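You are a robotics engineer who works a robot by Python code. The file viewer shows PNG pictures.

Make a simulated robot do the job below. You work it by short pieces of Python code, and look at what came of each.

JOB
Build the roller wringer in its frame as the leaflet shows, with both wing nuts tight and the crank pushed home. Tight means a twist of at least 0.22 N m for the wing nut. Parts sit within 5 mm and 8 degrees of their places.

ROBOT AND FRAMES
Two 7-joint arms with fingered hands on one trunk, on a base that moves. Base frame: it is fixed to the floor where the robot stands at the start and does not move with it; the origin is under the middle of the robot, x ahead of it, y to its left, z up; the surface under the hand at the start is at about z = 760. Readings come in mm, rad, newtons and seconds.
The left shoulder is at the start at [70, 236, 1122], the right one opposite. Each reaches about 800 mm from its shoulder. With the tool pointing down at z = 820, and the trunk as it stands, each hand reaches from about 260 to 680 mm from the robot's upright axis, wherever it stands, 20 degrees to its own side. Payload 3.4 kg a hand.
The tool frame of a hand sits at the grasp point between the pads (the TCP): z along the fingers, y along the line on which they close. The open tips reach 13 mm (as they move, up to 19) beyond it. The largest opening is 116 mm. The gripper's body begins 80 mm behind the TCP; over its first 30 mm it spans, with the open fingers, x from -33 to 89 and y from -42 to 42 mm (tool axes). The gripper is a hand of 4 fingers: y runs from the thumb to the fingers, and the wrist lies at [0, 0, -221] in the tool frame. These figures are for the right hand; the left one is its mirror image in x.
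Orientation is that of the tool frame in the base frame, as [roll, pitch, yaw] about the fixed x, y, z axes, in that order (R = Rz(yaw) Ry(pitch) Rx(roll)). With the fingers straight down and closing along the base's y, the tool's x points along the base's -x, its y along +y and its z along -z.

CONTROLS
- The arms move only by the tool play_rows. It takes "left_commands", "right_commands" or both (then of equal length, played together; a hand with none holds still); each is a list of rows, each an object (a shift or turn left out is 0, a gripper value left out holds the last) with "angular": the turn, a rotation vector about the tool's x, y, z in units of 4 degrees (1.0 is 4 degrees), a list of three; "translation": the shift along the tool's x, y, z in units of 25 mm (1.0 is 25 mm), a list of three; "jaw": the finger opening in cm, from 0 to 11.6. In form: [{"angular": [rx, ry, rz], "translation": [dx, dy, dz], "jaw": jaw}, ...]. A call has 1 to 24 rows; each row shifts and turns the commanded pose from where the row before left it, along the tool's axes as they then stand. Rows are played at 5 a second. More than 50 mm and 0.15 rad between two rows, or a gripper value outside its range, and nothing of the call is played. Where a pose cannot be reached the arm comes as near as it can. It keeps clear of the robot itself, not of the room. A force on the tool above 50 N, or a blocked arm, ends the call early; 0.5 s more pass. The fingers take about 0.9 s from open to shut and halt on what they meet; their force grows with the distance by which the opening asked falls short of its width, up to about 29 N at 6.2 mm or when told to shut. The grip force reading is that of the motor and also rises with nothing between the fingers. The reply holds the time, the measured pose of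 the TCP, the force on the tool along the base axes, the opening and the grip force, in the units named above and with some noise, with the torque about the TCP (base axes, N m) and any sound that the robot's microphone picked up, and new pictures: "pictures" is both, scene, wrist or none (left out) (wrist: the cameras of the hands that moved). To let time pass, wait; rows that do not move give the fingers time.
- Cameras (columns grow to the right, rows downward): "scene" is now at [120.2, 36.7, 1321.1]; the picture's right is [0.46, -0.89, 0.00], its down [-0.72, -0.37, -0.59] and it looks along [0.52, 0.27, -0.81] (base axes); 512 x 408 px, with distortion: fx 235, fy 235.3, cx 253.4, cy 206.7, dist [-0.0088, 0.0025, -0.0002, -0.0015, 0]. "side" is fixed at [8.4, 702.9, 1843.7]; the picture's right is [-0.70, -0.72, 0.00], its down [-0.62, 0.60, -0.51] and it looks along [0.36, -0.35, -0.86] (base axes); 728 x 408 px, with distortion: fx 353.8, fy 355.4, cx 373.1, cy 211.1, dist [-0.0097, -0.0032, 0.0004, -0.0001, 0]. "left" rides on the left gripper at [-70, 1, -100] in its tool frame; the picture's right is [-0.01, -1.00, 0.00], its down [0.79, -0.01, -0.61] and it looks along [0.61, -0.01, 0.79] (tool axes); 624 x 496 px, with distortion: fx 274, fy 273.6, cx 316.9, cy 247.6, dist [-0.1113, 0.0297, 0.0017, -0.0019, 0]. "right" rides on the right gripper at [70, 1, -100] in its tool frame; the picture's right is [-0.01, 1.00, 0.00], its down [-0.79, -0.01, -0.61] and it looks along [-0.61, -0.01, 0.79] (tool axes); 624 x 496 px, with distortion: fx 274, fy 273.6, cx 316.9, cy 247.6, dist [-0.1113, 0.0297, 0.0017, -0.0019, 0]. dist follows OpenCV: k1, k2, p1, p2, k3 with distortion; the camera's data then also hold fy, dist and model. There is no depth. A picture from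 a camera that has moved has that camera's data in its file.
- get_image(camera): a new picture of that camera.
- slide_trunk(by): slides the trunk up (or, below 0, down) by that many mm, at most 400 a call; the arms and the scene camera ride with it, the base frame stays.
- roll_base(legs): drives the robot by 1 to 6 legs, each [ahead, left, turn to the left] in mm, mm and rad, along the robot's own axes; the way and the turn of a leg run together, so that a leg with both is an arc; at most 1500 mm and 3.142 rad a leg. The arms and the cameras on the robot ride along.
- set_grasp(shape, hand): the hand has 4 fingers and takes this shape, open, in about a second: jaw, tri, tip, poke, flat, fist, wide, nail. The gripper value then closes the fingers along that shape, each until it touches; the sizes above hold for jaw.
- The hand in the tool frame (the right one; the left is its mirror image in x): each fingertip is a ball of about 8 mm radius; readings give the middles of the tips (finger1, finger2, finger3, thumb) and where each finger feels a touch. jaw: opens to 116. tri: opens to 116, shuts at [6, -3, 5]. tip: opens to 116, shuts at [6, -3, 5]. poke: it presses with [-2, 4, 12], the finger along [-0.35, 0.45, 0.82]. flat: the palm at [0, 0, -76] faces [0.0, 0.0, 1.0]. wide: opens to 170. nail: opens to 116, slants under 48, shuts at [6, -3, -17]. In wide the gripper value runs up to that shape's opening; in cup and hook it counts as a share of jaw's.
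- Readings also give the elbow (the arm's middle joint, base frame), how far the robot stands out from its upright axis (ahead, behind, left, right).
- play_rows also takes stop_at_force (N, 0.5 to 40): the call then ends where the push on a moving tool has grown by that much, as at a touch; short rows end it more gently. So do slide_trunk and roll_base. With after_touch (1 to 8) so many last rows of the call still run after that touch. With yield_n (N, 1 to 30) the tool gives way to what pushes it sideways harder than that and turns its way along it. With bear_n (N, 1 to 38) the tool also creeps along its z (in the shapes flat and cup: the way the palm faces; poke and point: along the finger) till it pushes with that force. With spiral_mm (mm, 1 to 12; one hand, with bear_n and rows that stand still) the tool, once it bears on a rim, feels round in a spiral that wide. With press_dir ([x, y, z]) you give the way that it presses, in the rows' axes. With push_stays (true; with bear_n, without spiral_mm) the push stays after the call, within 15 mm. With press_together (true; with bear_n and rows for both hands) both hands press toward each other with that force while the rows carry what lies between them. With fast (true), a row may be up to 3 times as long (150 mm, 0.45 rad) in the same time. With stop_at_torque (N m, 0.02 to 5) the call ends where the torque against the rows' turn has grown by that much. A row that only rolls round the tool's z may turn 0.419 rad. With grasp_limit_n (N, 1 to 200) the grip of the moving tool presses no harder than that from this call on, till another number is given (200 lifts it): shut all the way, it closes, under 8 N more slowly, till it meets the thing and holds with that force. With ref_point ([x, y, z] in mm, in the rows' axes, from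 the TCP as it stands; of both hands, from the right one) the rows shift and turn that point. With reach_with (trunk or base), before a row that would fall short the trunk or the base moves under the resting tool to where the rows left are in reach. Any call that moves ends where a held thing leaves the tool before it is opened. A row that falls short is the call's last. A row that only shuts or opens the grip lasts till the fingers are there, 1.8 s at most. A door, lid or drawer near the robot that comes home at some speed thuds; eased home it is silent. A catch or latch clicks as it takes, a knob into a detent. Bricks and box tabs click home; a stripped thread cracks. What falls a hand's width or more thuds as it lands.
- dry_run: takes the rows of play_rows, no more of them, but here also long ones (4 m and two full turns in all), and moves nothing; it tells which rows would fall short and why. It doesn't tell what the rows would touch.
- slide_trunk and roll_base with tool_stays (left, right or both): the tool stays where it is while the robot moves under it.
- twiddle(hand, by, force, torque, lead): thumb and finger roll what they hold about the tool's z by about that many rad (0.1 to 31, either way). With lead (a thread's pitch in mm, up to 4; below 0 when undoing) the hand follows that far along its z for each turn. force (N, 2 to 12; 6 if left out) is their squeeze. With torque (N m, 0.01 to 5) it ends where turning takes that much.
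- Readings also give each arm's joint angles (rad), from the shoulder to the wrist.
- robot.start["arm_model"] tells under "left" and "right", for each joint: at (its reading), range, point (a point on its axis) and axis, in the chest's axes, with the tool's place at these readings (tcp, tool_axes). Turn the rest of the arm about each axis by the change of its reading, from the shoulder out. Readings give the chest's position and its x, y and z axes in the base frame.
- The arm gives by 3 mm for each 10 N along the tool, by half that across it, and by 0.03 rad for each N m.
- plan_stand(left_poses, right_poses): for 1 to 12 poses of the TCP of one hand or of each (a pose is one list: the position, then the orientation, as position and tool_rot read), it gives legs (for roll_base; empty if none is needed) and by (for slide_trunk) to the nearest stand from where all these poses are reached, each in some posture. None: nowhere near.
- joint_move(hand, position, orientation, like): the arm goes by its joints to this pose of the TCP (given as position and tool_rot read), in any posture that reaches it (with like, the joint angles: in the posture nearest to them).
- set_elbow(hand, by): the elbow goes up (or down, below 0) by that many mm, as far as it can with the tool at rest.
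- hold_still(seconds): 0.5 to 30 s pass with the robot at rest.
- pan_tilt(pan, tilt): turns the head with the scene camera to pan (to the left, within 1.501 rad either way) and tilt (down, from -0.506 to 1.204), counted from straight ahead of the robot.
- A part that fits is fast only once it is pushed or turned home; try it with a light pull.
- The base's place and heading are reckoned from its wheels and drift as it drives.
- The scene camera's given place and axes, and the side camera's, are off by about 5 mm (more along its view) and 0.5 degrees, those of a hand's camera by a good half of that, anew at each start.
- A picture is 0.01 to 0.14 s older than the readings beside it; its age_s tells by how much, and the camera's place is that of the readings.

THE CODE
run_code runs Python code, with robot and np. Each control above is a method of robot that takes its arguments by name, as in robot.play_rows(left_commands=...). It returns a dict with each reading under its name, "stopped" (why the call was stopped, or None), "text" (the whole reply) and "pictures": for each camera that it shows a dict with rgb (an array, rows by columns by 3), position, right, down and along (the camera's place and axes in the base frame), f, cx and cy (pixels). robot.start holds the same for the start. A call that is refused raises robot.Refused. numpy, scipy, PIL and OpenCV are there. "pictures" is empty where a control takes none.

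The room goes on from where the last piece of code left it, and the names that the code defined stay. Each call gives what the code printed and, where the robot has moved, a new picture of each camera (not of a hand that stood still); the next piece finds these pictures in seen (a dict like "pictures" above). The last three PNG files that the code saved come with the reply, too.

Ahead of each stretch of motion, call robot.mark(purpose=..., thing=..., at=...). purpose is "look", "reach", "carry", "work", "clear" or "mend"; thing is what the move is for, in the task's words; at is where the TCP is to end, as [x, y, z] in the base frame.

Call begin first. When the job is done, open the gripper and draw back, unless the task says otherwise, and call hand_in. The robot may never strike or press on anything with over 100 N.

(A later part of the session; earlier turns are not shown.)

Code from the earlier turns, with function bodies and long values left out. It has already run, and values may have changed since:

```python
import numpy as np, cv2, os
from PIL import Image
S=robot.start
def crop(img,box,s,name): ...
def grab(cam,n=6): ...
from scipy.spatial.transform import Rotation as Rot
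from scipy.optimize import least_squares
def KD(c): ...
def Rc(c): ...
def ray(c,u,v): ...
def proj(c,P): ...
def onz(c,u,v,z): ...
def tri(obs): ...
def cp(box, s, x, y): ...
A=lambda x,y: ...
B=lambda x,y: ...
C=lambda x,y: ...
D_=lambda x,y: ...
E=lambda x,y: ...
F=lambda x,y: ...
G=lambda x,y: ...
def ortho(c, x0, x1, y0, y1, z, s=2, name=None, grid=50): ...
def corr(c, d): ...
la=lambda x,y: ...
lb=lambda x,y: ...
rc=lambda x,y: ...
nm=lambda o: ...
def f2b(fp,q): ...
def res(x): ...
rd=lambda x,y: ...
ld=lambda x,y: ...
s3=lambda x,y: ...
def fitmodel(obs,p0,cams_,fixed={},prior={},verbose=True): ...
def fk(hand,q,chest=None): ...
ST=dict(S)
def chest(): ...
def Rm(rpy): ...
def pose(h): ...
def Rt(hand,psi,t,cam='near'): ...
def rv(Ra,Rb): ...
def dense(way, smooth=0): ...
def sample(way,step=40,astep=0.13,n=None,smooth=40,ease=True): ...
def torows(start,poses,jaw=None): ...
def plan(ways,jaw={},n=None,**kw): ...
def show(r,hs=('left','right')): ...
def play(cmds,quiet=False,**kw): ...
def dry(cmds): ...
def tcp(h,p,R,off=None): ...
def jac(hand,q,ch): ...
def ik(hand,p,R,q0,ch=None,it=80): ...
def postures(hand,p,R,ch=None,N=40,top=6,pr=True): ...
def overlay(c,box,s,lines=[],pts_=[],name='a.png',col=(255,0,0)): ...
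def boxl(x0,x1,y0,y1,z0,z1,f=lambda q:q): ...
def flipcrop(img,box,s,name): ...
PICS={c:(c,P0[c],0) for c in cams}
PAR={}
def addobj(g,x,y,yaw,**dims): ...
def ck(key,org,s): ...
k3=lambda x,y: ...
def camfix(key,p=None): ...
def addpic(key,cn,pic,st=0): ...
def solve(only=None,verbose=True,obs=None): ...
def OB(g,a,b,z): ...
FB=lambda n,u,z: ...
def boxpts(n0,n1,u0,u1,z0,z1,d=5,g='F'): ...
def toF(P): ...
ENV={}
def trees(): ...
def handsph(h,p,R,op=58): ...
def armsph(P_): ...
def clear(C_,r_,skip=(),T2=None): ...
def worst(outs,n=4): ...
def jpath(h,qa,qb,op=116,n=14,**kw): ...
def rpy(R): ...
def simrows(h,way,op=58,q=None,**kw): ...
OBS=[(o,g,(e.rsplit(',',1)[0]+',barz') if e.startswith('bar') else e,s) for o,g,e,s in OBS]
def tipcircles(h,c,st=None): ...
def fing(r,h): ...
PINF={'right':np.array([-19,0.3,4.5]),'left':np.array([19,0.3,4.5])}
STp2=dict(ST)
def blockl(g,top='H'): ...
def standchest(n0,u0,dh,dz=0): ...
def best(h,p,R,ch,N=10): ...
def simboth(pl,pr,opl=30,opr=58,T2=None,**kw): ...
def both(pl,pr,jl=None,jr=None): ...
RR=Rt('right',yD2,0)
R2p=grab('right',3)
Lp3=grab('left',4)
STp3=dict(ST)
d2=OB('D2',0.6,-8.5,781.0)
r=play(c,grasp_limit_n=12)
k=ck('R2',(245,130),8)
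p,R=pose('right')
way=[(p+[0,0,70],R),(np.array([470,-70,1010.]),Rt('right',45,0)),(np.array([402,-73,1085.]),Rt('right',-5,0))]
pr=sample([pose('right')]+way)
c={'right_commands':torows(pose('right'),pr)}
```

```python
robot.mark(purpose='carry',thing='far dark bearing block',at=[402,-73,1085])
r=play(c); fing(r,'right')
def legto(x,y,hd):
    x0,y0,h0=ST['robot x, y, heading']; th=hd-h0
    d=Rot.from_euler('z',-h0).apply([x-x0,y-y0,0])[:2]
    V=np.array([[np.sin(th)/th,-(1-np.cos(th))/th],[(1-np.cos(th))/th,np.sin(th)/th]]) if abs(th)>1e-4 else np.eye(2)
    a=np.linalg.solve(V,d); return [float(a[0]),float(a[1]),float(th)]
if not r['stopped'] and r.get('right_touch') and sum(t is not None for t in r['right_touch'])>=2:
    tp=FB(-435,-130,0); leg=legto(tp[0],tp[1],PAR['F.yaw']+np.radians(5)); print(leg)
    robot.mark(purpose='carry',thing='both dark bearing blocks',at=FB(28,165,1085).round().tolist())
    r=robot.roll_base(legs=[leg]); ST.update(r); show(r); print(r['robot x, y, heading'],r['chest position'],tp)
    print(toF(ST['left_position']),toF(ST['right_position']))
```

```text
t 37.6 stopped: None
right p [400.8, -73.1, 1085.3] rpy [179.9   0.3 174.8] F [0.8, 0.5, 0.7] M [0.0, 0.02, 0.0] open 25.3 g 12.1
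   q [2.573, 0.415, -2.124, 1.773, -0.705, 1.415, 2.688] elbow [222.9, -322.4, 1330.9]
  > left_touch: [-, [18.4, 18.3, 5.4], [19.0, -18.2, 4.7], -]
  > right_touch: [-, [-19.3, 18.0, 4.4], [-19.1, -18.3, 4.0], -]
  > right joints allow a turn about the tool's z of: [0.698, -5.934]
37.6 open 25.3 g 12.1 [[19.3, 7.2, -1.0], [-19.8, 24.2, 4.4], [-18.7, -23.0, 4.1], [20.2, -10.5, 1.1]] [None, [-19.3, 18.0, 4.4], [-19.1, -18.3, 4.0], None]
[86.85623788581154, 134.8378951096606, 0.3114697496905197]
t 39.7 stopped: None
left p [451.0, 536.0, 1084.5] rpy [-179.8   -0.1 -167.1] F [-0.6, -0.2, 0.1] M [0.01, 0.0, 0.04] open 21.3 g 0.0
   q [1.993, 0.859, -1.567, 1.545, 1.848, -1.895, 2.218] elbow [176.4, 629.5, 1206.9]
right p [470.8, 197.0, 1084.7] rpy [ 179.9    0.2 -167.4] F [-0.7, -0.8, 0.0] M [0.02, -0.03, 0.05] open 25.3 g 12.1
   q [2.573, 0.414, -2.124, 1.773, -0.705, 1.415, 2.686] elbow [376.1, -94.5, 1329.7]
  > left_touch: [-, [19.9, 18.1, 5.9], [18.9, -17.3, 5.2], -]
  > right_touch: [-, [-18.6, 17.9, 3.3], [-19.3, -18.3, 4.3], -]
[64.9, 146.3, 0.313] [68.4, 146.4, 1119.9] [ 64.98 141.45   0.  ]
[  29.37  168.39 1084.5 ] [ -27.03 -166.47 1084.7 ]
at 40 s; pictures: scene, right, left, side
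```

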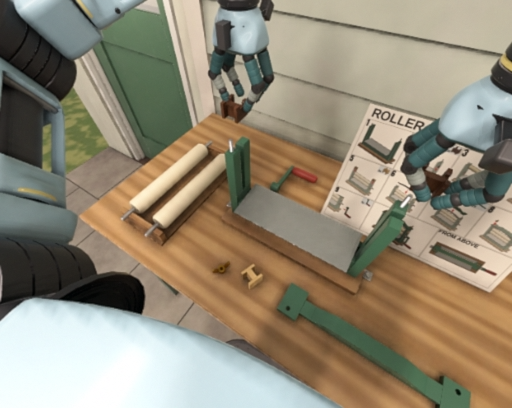

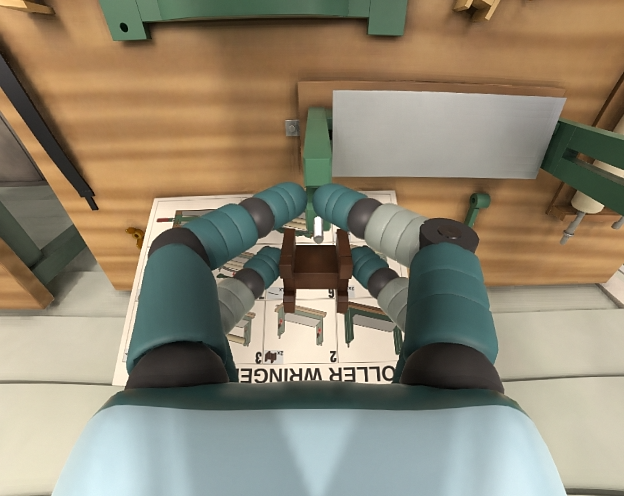

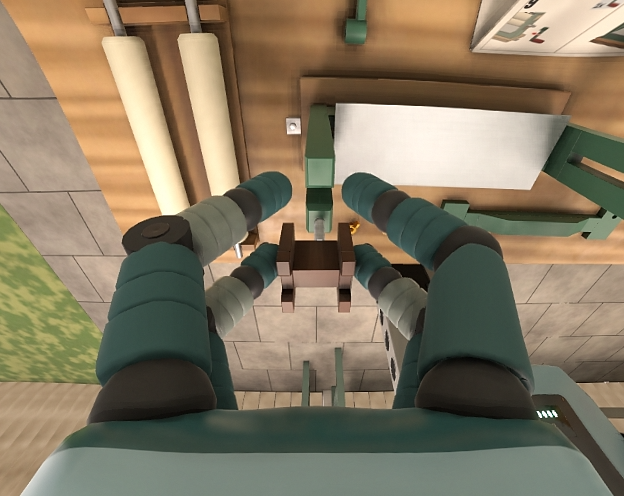

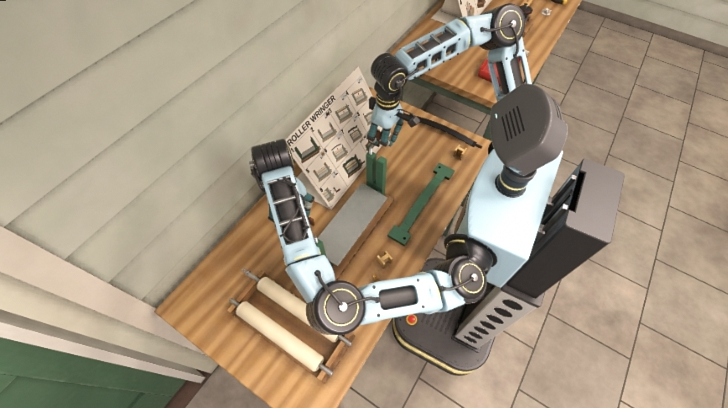

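```python
CUR=1
def camfix(key,p=None):
    p=p or PAR; cn,pic,st=PICS[key]
    d=np.array([p[f'{cn}{i}'] for i in range(6)])
    if f'{key}~0' in p: d=d+np.array([p[f'{key}~{i}'] for i in range(6)])
    c=corr(pic,d)
    if cn=='side': st=0
    if st!=CUR:
        yw=p[f'S{st}.yaw']; Rz=Rot.from_euler('z',yw).as_matrix(); o=np.array([463.,366.,0])
        c['position']=Rz@(c['position']-o)+o+[p[f'S{st}.x'],p[f'S{st}.y'],0]
        for k in('right','down','along'): c[k]=Rz@c[k]
    return c
PAR.update({'S0.x':0.,'S0.y':0.,'S0.yaw':0.})
SNAP={}
def snap(key,cn,n=4):
    d=grab(cn,n); addpic(key,cn,d,CUR); SNAP[key]=dict(ST); return d
Lp4=snap('Lp4','left'); R3=snap('R3','right'); Sc2=snap('Sc2','scene')
def framel():
    U,t,W,s,ch,cv,zt,zs,zb,ns,zst=[PAR[k] for k in 'U t W s ch cv zt zs zb ns zst'.split()]; f=lambda q:FB(*q); L=[]
    for su in(-1,1):
        for sn in(-1,1):
            L+=boxl(sn*s,sn*W,su*U-t,su*U+t,zs,zt-cv,f)+boxl(sn*(s+ch),sn*W,su*U-t+ch,su*U+t-ch,zt,zt,f)[:1]
        for z in(zt,zst): L.append([FB(-su*ns+3*np.cos(a),su*U+3*np.sin(a),z) for a in np.linspace(0,2*np.pi,13)])
    pn,pu,pz0,pn1,pz1=[PAR[k] for k in 'pn pu pz0 pn1 pz1'.split()]
    L.append([FB(-pn,-pu,pz0),FB(-pn,pu,pz0),FB(pn1,pu,pz1),FB(pn1,-pu,pz1),FB(-pn,-pu,pz0)])
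    return L
crop(Lp4['rgb'],(265,90,375,320),6,'a.png'); crop(R3['rgb'],(265,80,375,320),6,'b.png')
im=Image.new('RGB',(1400,1400)); im.paste(Image.fromarray(Lp4['rgb'][100:240,500:624]).resize((620,700),Image.LANCZOS),(0,0)); im.paste(Image.fromarray(R3['rgb'][80:250,500:624]).resize((620,850),Image.LANCZOS),(700,0))
im.paste(Image.fromarray(Sc2['rgb'][130:230,205:275]).resize((490,700),Image.LANCZOS),(0,700)); im.paste(Image.fromarray(Sc2['rgb'][190:295,335:425]).resize((450,525),Image.LANCZOS),(700,860)); im.save('c.png')
```

```text
at 40 s; pictures: a.png, b.png, c.png
```

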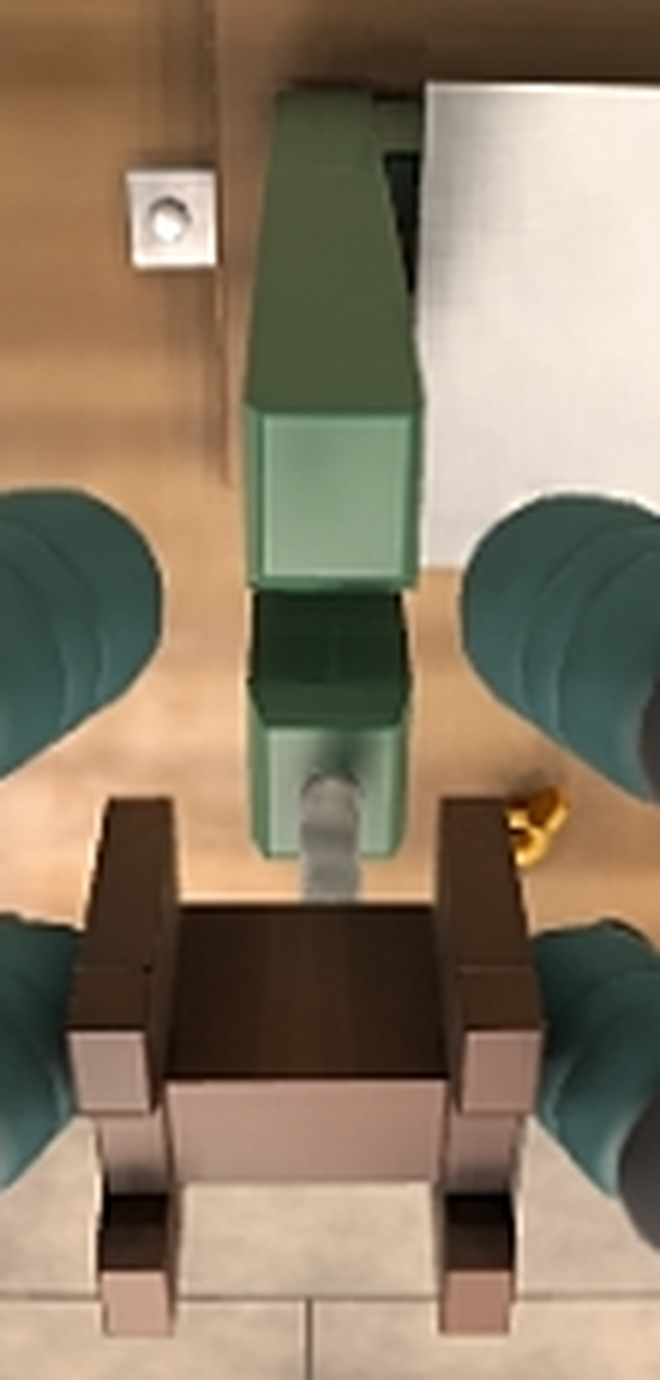

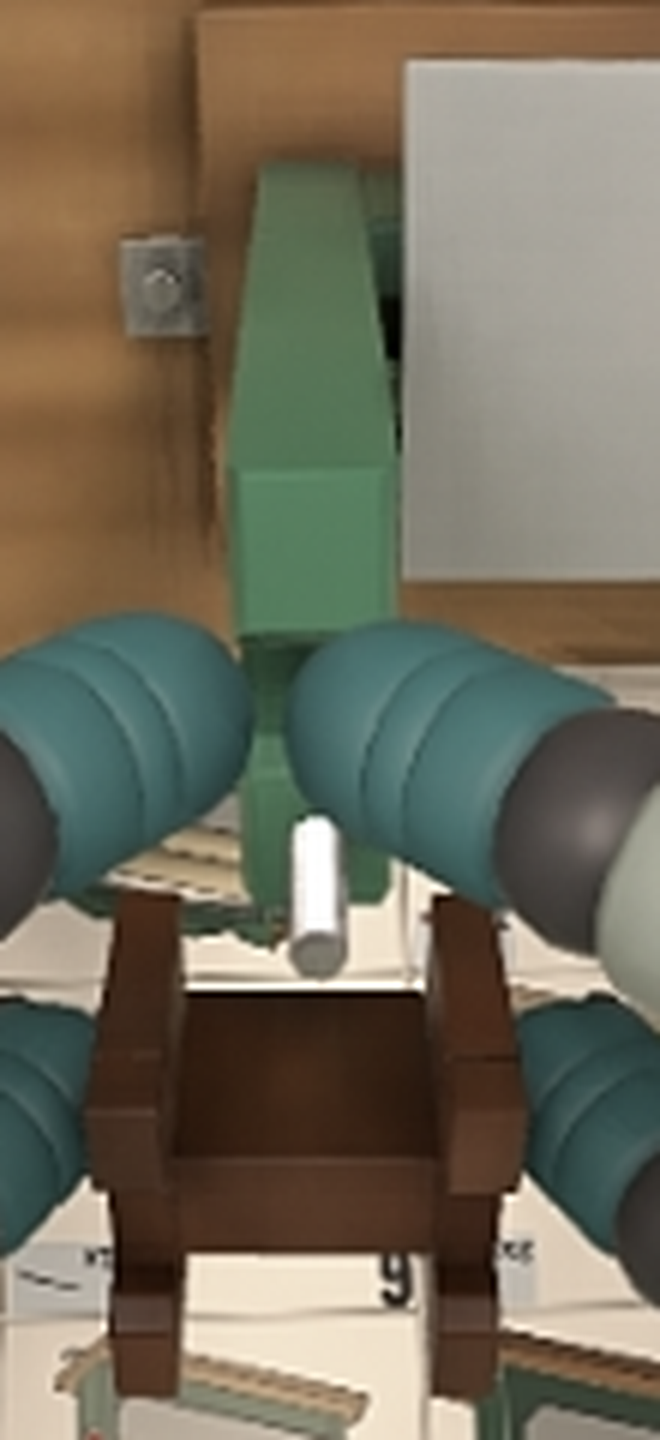

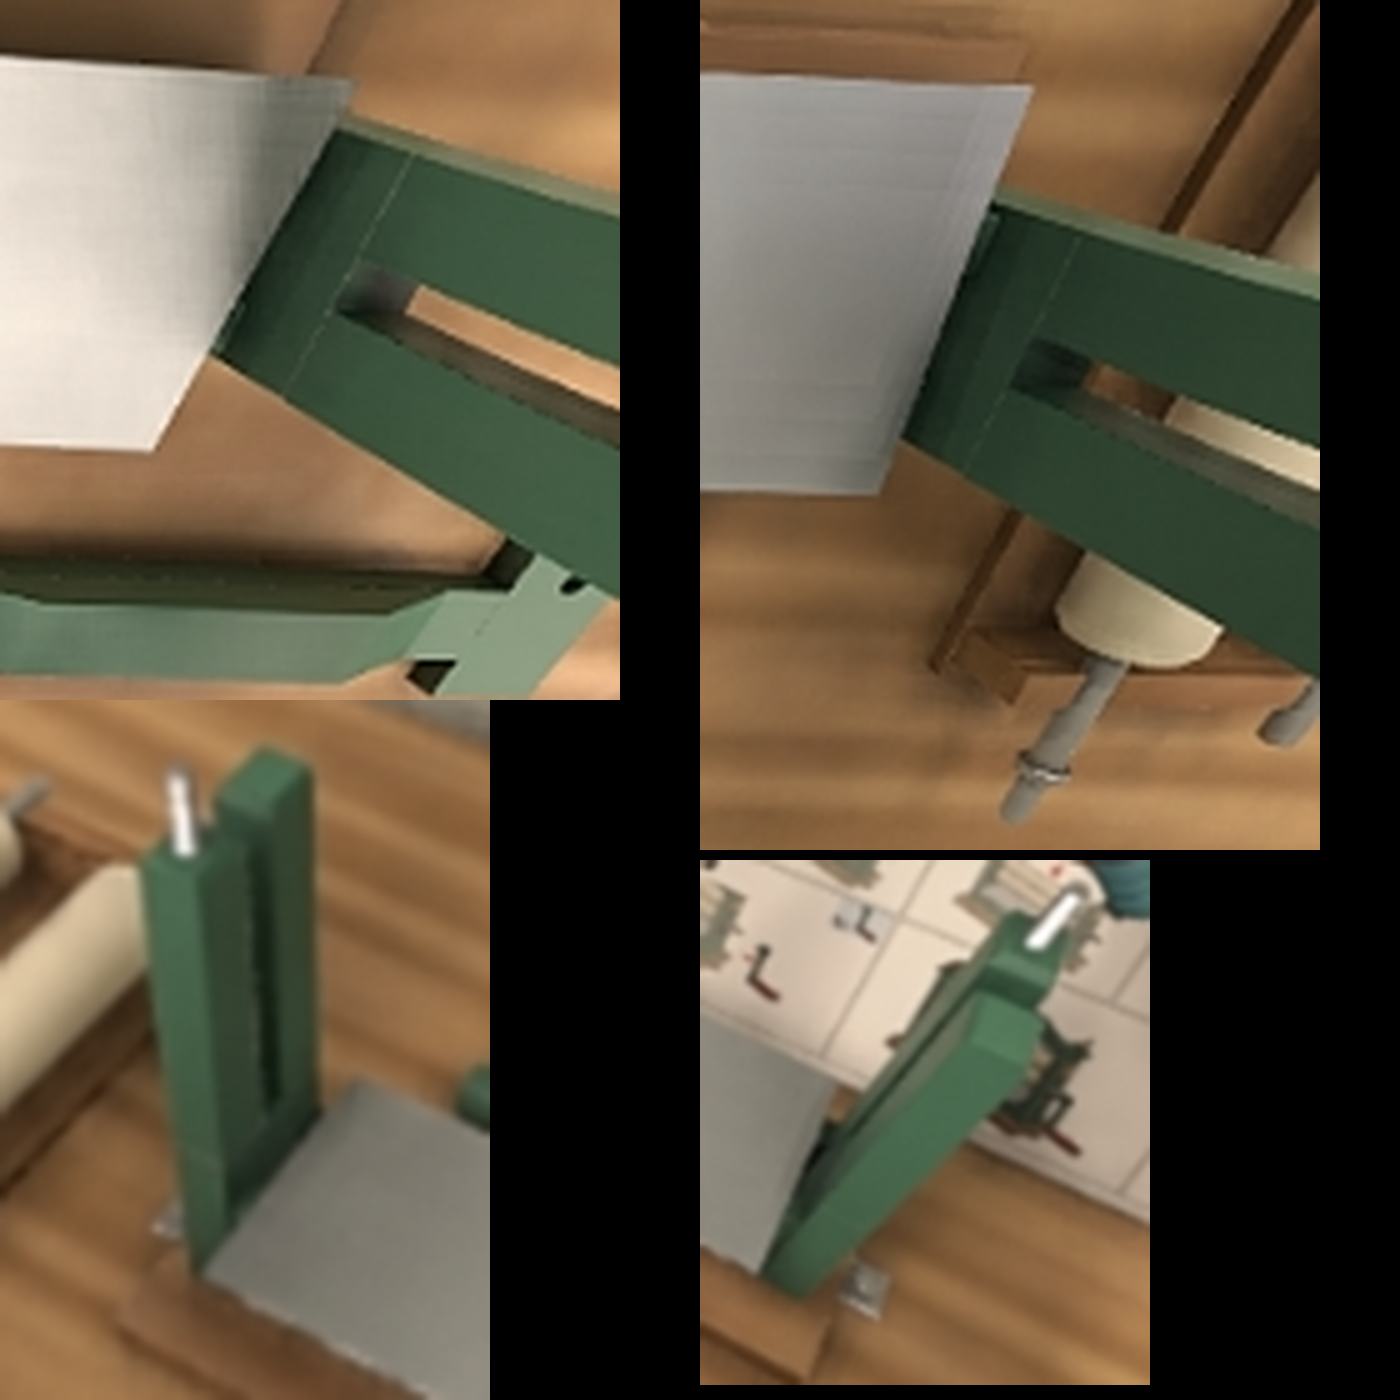

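```python
def addobs(k,g,lst,sg=0.4):
    for xy,e in lst: OBS.append((k(*xy),g,e,sg))
addobs(ck('Lp4',(265,90),6),'F',[((264,412),'W,U+t-ch,zt'),((408,413),'W,U-t+ch,zt'),((264,577),'s+ch,U+t-ch,zt'),((402,578),'s+ch,U-t+ch,zt'),((244,402),'W,U+t,zt-cv'),((424,403),'W,U-t,zt-cv'),((248,588),'s,U+t,zt-cv'),((417,590),'s,U-t,zt-cv'),
((249,680),'-s,U+t,zt-cv'),((412,681),'-s,U-t,zt-cv'),((266,727),'-s-ch,U+t-ch,zt'),((398,727),'-s-ch,U-t+ch,zt'),((268,857),'-W,U+t-ch,zt'),((392,857),'-W,U-t+ch,zt'),((427,82),'pn1,pu,pz1'),((278,92),'W,U+t,zb')])
addobs(ck('Lp4',(500,100),5),'F',[((357,82),'pn1,-pu,pz1'),((152,450),'-pn,-pu,pz0'),((415,152),'W,-U+t,zs'),((285,398),'-W,-U+t,zs')],0.5)
addobs(ck('R3',(265,80),6),'F',[((240,468),'-W,-U-t+ch,zt'),((385,466),'-W,-U+t-ch,zt'),((244,633),'-s-ch,-U-t+ch,zt'),((257,903),'W,-U-t+ch,zt'),((380,903),'W,-U+t-ch,zt'),((319,957),'ns,-U,zst'),((405,61),'-pn,-pu,pz0'),((402,580),'pn1,-pu,pz1'),((260,163),'-W,-U-t,zb')])
OBS.append((ck('R3',(265,80),6)(162,287),None,'screwR_x,screwR_y,screwR_z',0.5))
k=lambda x,y:ck('R3',(500,80),5)(x-700,y)
addobs(k,'F',[((1033,87),'-pn,pu,pz0'),((877,494),'pn1,pu,pz1'),((1080,235),'-W,U-t,zs'),((962,477),'W,U-t,zs')],0.5)
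k=lambda x,y:ck('Sc2',(205,130),7)(x,y-700)
addobs(k,'F',[((178,770),'-ns,U,zst'),((203,1275),'-pn,pu,pz0'),((357,1078),'pn1,pu,pz1')],0.5)
k=lambda x,y:ck('Sc2',(335,190),5)(x-700,y-860)
addobs(k,'F',[((1077,893),'ns,-U,zst'),((757,1270),'-pn,-pu,pz0'),((836,1078),'pn1,-pu,pz1')],0.5)
solve();
def camtool(key):
    # corrected camera of a hand, in that hand's tool frame (nominal mount + fitted correction)
    cn=PICS[key][0]; return MOUNT[cn]
def mounts():
    global MOUNT; MOUNT={}
    for cn in('left','right'):
        ks=[k for k in SNAP if PICS[k][0]==cn]; Ps=[];Rs=[]
        for k in ks:
            st=SNAP[k]; p,R=np.array(st[cn+'_position']),Rm(st[cn+'_tool_rot']); c=PICS[k][1]
            Ps.append(R.T@(c['position']-p)); Rs.append(Rc(c)@R)
        m=dict(PICS[ks[0]][1]); m['position']=np.mean(Ps,0); M=np.mean(Rs,0); m['right'],m['down'],m['along']=M
        MOUNT[cn]=corr(m,np.array([PAR[f'{cn}{i}'] for i in range(6)])); print(cn,np.array(Ps).round(1).tolist())
SNAP['left']=S;SNAP['right']=S;SNAP['Lp3']=STp3;SNAP['Lp2']=STp2
mounts()
def inhand(cn,obs,p0,R0,extra={},prior=None):
    cam=MOUNT[cn]; p=dict(PAR); p.update(extra); Q=np.array([eval(e,{'np':np},p) for o,e in obs],float); UV=np.array([o[1:] for o,e in obs])
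    def rs(x):
        R=R0@Rot.from_rotvec(x[3:]).as_matrix(); r=(proj(cam,x[:3]+Q@R.T)-UV).ravel()
        return r if prior is None else np.r_[r,prior(x)]
    so=least_squares(rs,np.r_[p0,0,0,0],loss='soft_l1',f_scale=0.5)
    print(cn,'in hand at',so.x[:3],'rot',np.degrees(so.x[3:]),'rms %.2f'%np.sqrt(np.mean(so.fun**2)))
    return so.x[:3],R0@Rot.from_rotvec(so.x[3:]).as_matrix()
bn=['a,-b,0','a-ft,-b,0','-a+ft,-b,0','-a,-b,0','a,-b,H-z0','a-ft,-b,H-z0','-a+ft,-b,H-z0','-a,-b,H-z0','a,b,H-z0','a-ft,b,H-z0','-a+ft,b,H-z0','-a,b,H-z0','a-ft,-w,0','-a+ft,-w,0','a-ft,-w,h-z0','-a+ft,-w,h-z0','a-ft,w,h-z0','-a+ft,w,h-z0']
k=ck('Lp4',(265,90),6); xl=[(106,798),(172,798),(441,798),(506,798),(68,1030),(143,1031),(466,1031),(543,1031),(104,1335),(173,1335),(441,1333),(509,1333),(180,905),(436,905),(167,1080),(447,1079),(176,1182),(438,1180)]
RB={'left':np.array([[0,1,0],[1,0,0],[0,0,-1.]]).T,'right':np.array([[0,-1,0],[-1,0,0],[0,0,-1.]]).T}
HL_=inhand('left',[(k(*xy),e) for xy,e in zip(xl,bn)],[28,0,25],RB['left'])
k=ck('R3',(265,80),6); xr=[(120,893),(182,895),(433,895),(494,895),(87,1107),(157,1107),(455,1107),(526,1107),(114,1397),(179,1397),(432,1398),(497,1398),(187,992),(425,992),(176,1158),(437,1158),(183,1251),(430,1251)]
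HR_=inhand('right',[(k(*xy),e) for xy,e in zip(xr,bn)],[-28,0,25],RB['right'])
for h,H_ in(('left',HL_),('right',HR_)):
    p,R=pose(h); print(h,'block bottom in frame',toF(p+R@H_[0]),'axes',Rot.from_matrix(Rot.from_euler('z',-PAR['F.yaw']).as_matrix()@R@H_[1]).as_euler('xyz',degrees=True))
```

```text
{'F.x': 459.4, 'F.y': 366.5, 'F.yaw': 0.229, 'U': 164.7, 't': 11.1, 'W': 31.6, 's': 7.4, 'ch': 2.6, 'cv': 4.5, 'zt': 991.7, 'zs': 860.8, 'zb': 779.1, 'ns': 20.8, 'zst': 1020.3, 'pn': 59.5, 'pu': 145.3, 'pz0': 834.8, 'pn1': 44.4, 'pz1': 843.2, 'nutL_x': 264.1, 'nutL_y': 427.7, 'nutL_z': 770.3, 'nutR_x': 755.6, 'nutR_y': -94.1, 'nutR_z': 771.4, 'springN_x': 371.3, 'springN_y': -262.7, 'springN_z': 762.5, 'springF_x': 717.4, 'springF_y': -169.4, 'springF_z': 763.8, 'roll1_near_end_x': 179.6, 'roll1_near_end_y': 616.0, 'roll1_near_end_z': 800.5, 'handle_end_x': 659.4, 'handle_end_y': 439.2, 'handle_end_z': 774.6, 'screwR_x': 504.4, 'screwR_y': 170.1, 'screwR_z': 763.9, 'barholeR_x': 419.5, 'barholeR_y': -57.2, 'barcornerFR_x': 436.3, 'barcornerFR_y': -73.4, 'barcornerFRi_x': 426.6, 'barcornerFRi_y': -30.5, 'barcornerNRi_x': 361.5, 'barcornerNRi_y': -45.2, 'barcornerNR_x': 371.6, 'barcornerNR_y': -87.0, 'D1.x': 492.4, 'D1.y': -29.4, 'D1.yaw': -0.641, 'D2.x': 567.0, 'D2.y': -8.7, 'D2.yaw': 0.052, 'L1.x': 410.8, 'L1.y': -167.5, 'L1.yaw': 0.191, 'L2.x': 299.5, 'L2.y': 359.5, 'L2.yaw': 1.45, 'a': 17.3, 'b': 17.6, 'ft': 5.7, 'H': 790.7, 'h': 783.9, 'z0': 760.5, 'w': 6.1, 'HL': 796.7, 'barholeL_x': 307.3, 'barholeL_y': 255.5, 'barz': 773.7, 'S0.x': -0.5, 'S0.y': 1.3, 'S0.yaw': 0.003}
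scene [-2.    1.92  3.13] [ 0.22 -0.28 -0.23]
left [0.58 0.36 2.71] [-0.33 -0.05 -0.03]
right [ 1.42 -0.77 -3.13] [ 0.13  0.17 -0.1 ]
side [ 0.97 -3.18  0.74] [ 0.03  0.23 -0.19]
left rms 0.47 [('F', 's+ch,-U+t-ch,zt', [0.4, 1.8])]
right rms 0.39 []
scene rms 0.36 []
side rms 0.30 []
R1 rms 0.27 []
Lp1 rms 0.28 []
Lp3 rms 0.60 [('F', 's,U-t,zs', [-1.5, -1.3])]
R2 rms 0.14 []
Lp4 rms 0.48 []
R3 rms 0.39 []
Sc2 rms 0.33 []
left [[-70.5, 1.4, -98.5], [-70.5, 0.5, -98.1], [-68.0, -0.7, -98.1], [-69.2, 3.1, -97.3]]
right [[69.3, 1.9, -102.2], [69.0, -0.6, -101.8]]
left in hand at [27.03  0.4  25.25] rot [-1.32 -0.04  0.57] rms 0.38
right in hand at [-29.92   1.26  24.2 ] rot [-0.32 -0.03 -0.43] rms 0.37
left block bottom in frame [   3.16  167.35 1059.28] axes [-1.26  0.17 90.39]
right block bottom in frame [   2.66 -166.66 1060.63] axes [ -0.09   0.12 -90.96]
at 40 s; pictures: none, as the robot has not moved
```

```python
def toolfrom(key):
    # tool pose as the picture's fitted camera sees it
    cn=PICS[key][0]; m=MOUNT[cn]; c=camfix(key); R=Rc(c).T@Rc(m); return c['position']-R@m['position'],R
RF=lambda: Rot.from_euler('z',PAR['F.yaw']).as_matrix()
for key,h,H_ in(('Lp4','left',HL_),('R3','right',HR_)):
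    p,R=toolfrom(key); print(h,'tool by camera - reading',p-pose(h)[0],np.degrees(Rot.from_matrix(R@pose(h)[1].T).as_rotvec()),'pic adj',np.array([PAR[f'{key}~{i}'] for i in range(6)]))
    print('   block bottom in frame',toF(p+R@H_[0]),'axes',Rot.from_matrix(RF().T@R@H_[1]).as_euler('xyz',degrees=True))
for i in range(3):
    d=robot.get_image(camera='left'); print(d['pictures']['left']['position'],[k for k in d if k not in('pictures',)])
overlay(camfix('Lp4'),(265,90,375,260),8,framel(),name='a.png');overlay(camfix('R3'),(265,80,375,260),8,framel(),name='b.png');
```

```text
left tool by camera - reading [0.75 0.6  0.5 ] [0.09 0.05 0.05] pic adj [ 0.02  0.01  0.05  0.   -0.    0.  ]
   block bottom in frame [   4.01  167.79 1059.79] axes [-1.23  0.07 90.44]
right tool by camera - reading [-0.33  0.94  0.03] [-0.07  0.02 -0.04] pic adj [-0.09 -0.    0.16  0.    0.    0.  ]
   block bottom in frame [   2.53 -165.72 1060.64] axes [ -0.12   0.05 -90.99]
[ 519.4  553.5 1182.9] ['stopped', 'text', 'taken']
[ 519.4  553.5 1182.9] ['stopped', 'text', 'taken']
[ 519.4  553.5 1182.9] ['stopped', 'text', 'taken']
at 40 s; pictures: a.png, b.png
```

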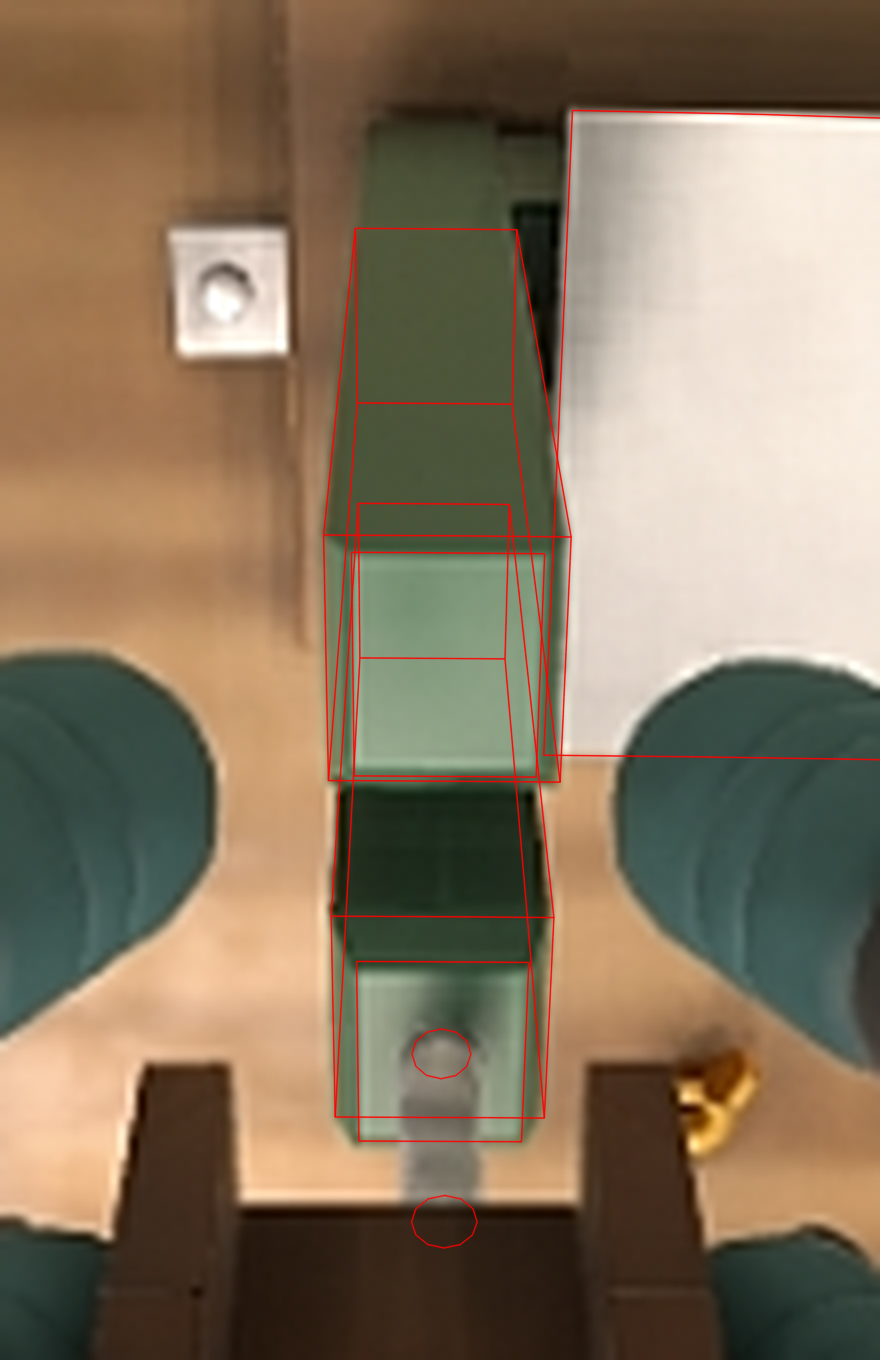

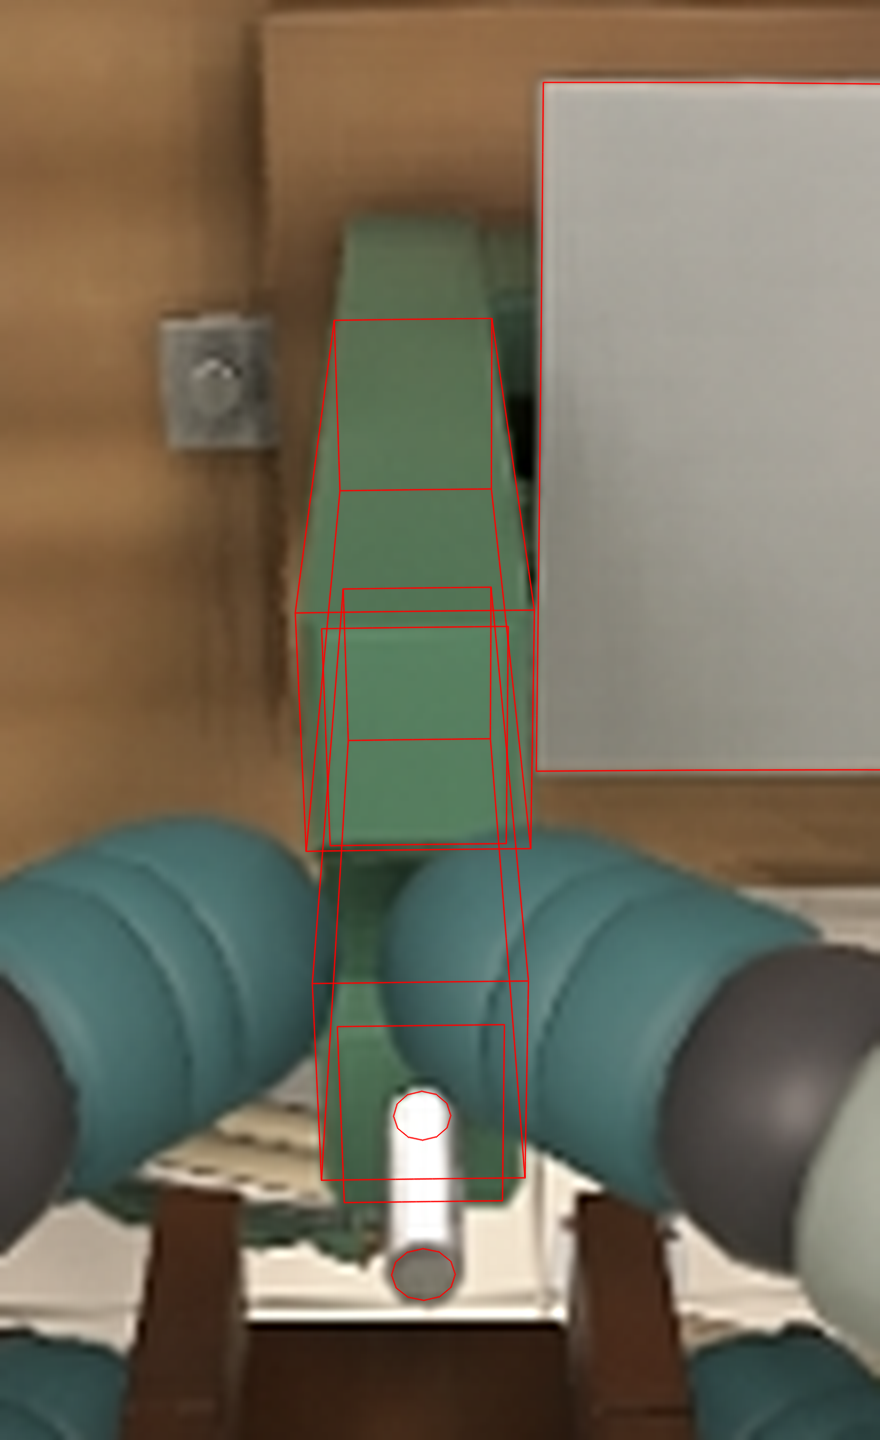

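```python
def Rz(d): return Rot.from_euler('z',d,degrees=True).as_matrix()
def goal(h,H_,Pd,Rd,key=None):
    # tool pose (in readings' terms) that puts the held thing's frame at Pd,Rd
    Rt_=Rd@H_[1].T; pt=Pd-Rt_@H_[0]
    if key:
        pc,Rcm=toolfrom(key); st=SNAP[key]; pr_,Rr=np.array(st[h+'_position']),Rm(st[h+'_tool_rot'])
        pt=pt+(pr_-pc); Rt_=Rr@Rcm.T@Rt_
    return pt,Rt_
U_=PAR['U']
gl=goal('left',HL_,FB(0,U_,997),RF()@Rz(90),'Lp4'); gr=goal('right',HR_,FB(0,-U_,997),RF()@Rz(-90),'R3')
robot.mark(purpose='carry',thing='dark bearing blocks into the post slots',at=gl[0].round().tolist())
mid=lambda g,dz:(g[0]+[0,0,dz],g[1])
c=plan({'left':[mid(gl,35),gl],'right':[mid(gr,35),gr]},step=18,smooth=20); c={a:b+[{}] for a,b in c.items()}
r=play(c)
Lp5=snap('Lp5','left',3); R4=snap('R4','right',3)
def heldblockl(key,H_,top=None):
    p,R=toolfrom(key); f=lambda q:p+R@(H_[0]+H_[1]@q); a,b,ft,w=[PAR[k] for k in('a','b','ft','w')]; H=top or PAR['H']-PAR['z0']; h=top or PAR['h']-PAR['z0']
    return boxl(a-ft,a,-b,b,0,H,f)+boxl(-a,-a+ft,-b,b,0,H,f)+boxl(-a+ft,a-ft,-w,w,0,h,f)
overlay(camfix('Lp5'),(255,150,385,320),8,framel()+heldblockl('Lp5',HL_),name='a.png');overlay(camfix('R4'),(255,150,385,320),8,framel()+heldblockl('R4',HR_),name='b.png');
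for key,h,H_ in(('Lp5','left',HL_),('R4','right',HR_)):
    p,R=toolfrom(key); print('   block bottom in frame',toF(p+R@H_[0]),'axes',Rot.from_matrix(RF().T@R@H_[1]).as_euler('xyz',degrees=True))
```

```text
t 41.5 stopped: None
left p [448.2, 531.6, 1021.2] rpy [-179.9   -1.3 -167.5] F [-1.0, -0.2, -0.7] M [0.02, -0.04, -0.04] open 21.3 g 0.1
   q [1.878, 0.913, -1.595, 1.658, 1.794, -1.787, 2.246] elbow [172.5, 636.7, 1180.6]
right p [468.2, 198.3, 1021.0] rpy [-179.9    0.2 -166.4] F [-0.7, -0.2, 0.3] M [-0.03, 0.0, 0.04] open 25.3 g 11.9
   q [2.501, 0.414, -2.182, 1.897, -0.794, 1.251, 2.73] elbow [393.0, -87.7, 1319.8]
  > left_touch: [-, [18.9, 18.7, 4.2], [18.1, -17.6, 4.8], -]
  > right_touch: [-, [-19.5, 18.2, 4.0], [-19.7, -18.0, 3.8], -]
  > left joints allow a turn about the tool's z of: [5.236, -0.698]
  > right joints allow a turn about the tool's z of: [0.524, -5.934]
   block bottom in frame [  0.   162.89 996.58] axes [ 0.14 -0.03 90.11]
   block bottom in frame [   0.2  -165.84  997.05] axes [ -0.07  -0.15 -90.17]
at 42 s; pictures: scene, right, left, side, a.png, b.png
```

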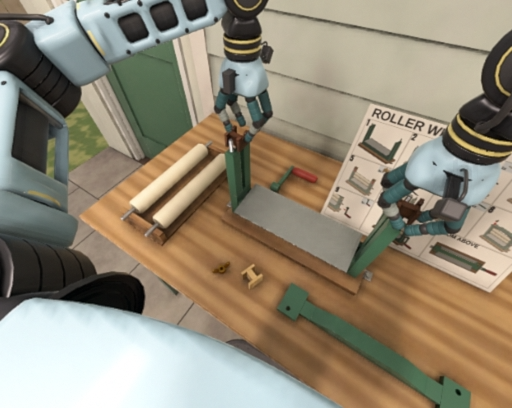

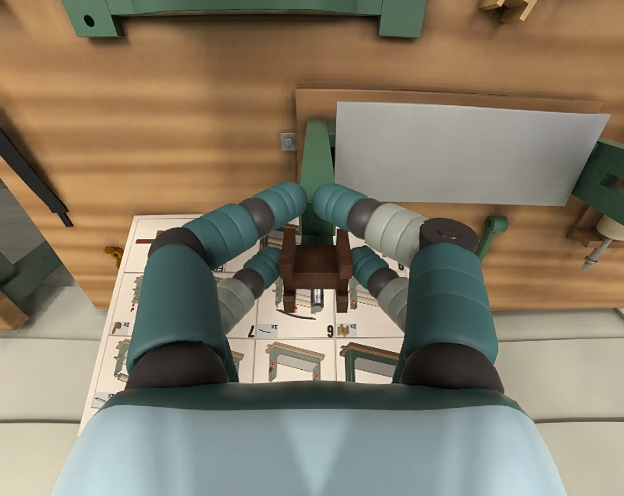

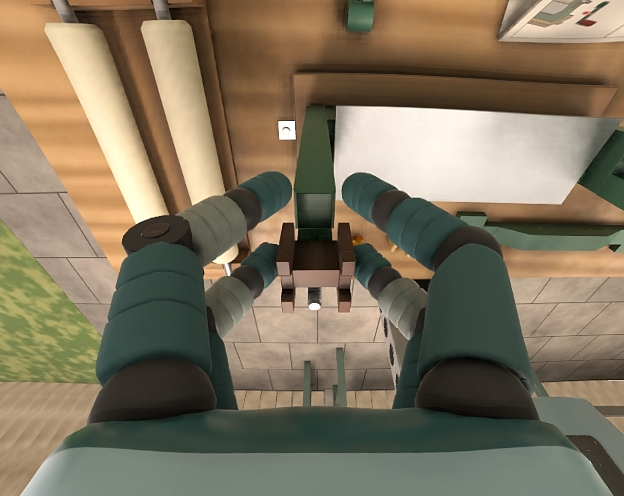

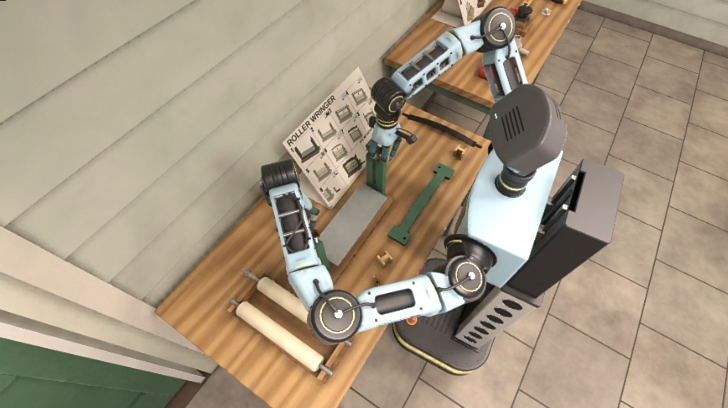

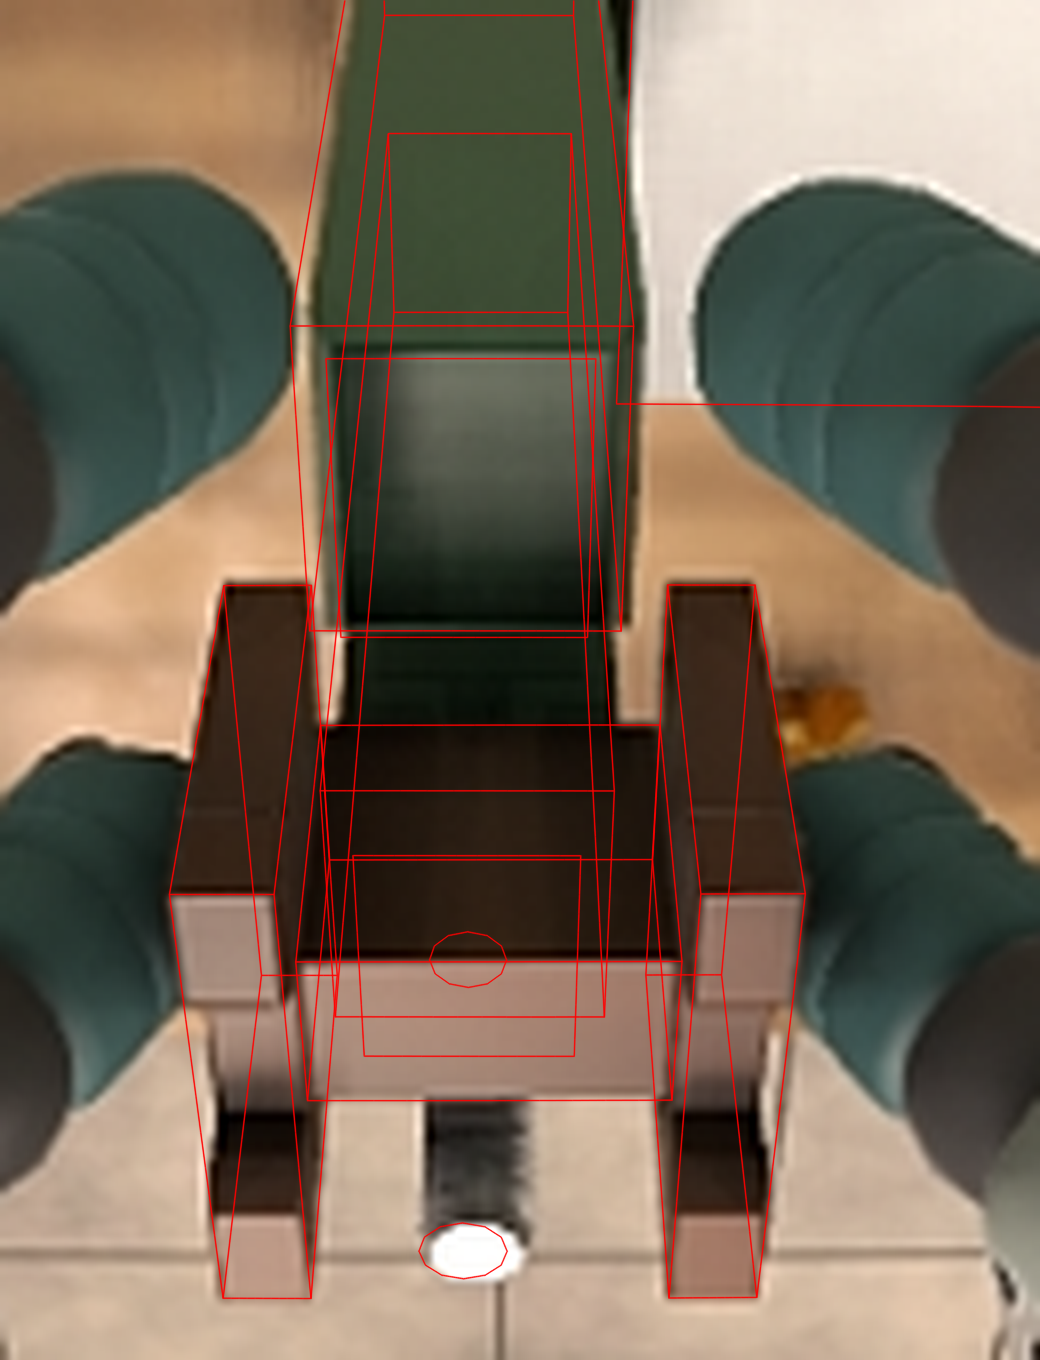

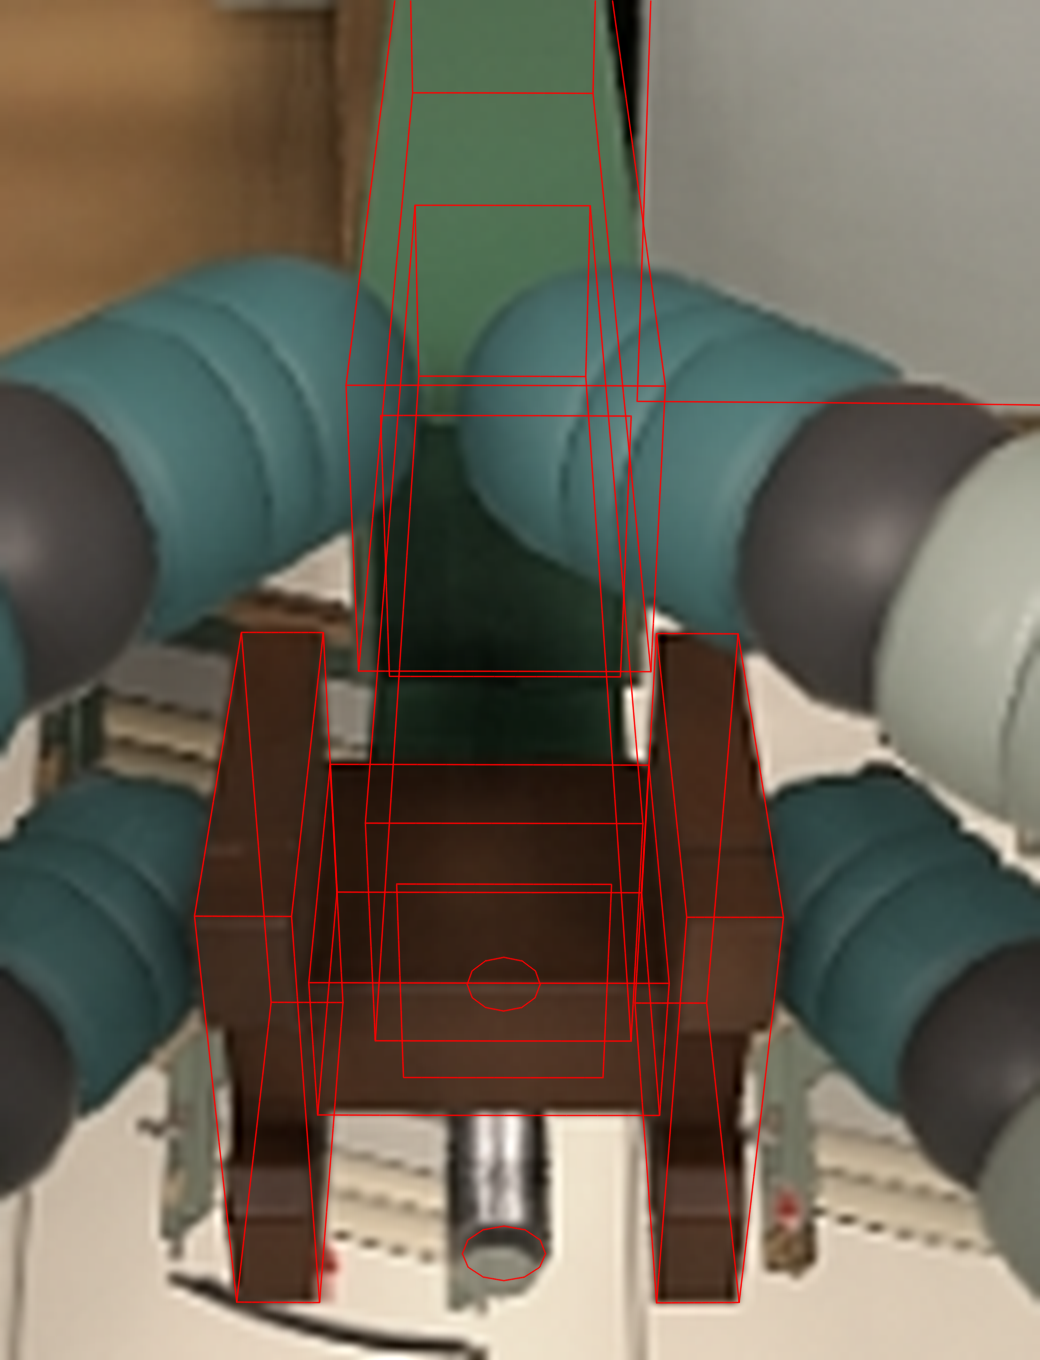

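```python
def shift(h,dn=0,du=0,dz=0,base=None):
    p,R=base or pose(h); return (p+RF()@np.array([dn,du,dz],float),R)
robot.mark(purpose='carry',thing='dark bearing blocks down the slots',at=(pose('left')[0]+[0,0,-88]).round().tolist())
pl=[shift('left',0.2,0.75,-2)]+[shift('left',0.2,0.75,-z) for z in np.linspace(8,88,9)]
pr=[shift('right',0.5,0.65,-2)]+[shift('right',0.5,0.65,-z) for z in np.linspace(8,88,9)]
c,_,_=both(pl,pr); r=play(c,stop_at_force=5)
```

```text
t 45.6 stopped: None
left p [449.1, 533.2, 933.1] rpy [-179.9   -1.6 -167.5] F [0.9, -0.4, 0.6] M [-0.02, 0.01, 0.01] open 21.3 g 0.0
   q [1.738, 0.958, -1.677, 1.737, 1.686, -1.602, 2.253] elbow [166.5, 645.4, 1147.7]
right p [468.1, 200.8, 934.0] rpy [-179.9    0.2 -166.4] F [0.2, -0.3, 0.0] M [0.0, 0.01, 0.0] open 25.3 g 11.9
   q [2.372, 0.349, -2.288, 1.976, -0.937, 1.026, 2.812] elbow [416.7, -68.4, 1298.6]
  > left_touch: [-, [19.1, 18.1, 4.9], [18.6, -17.8, 4.7], -]
  > right_touch: [-, [-19.1, 16.8, 4.0], [-19.3, -18.1, 4.0], -]
  > left joints allow a turn about the tool's z of: [5.236, -0.698]
  > right joints allow a turn about the tool's z of: [0.524, -5.934]
at 46 s; pictures: scene, right, left, side
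```

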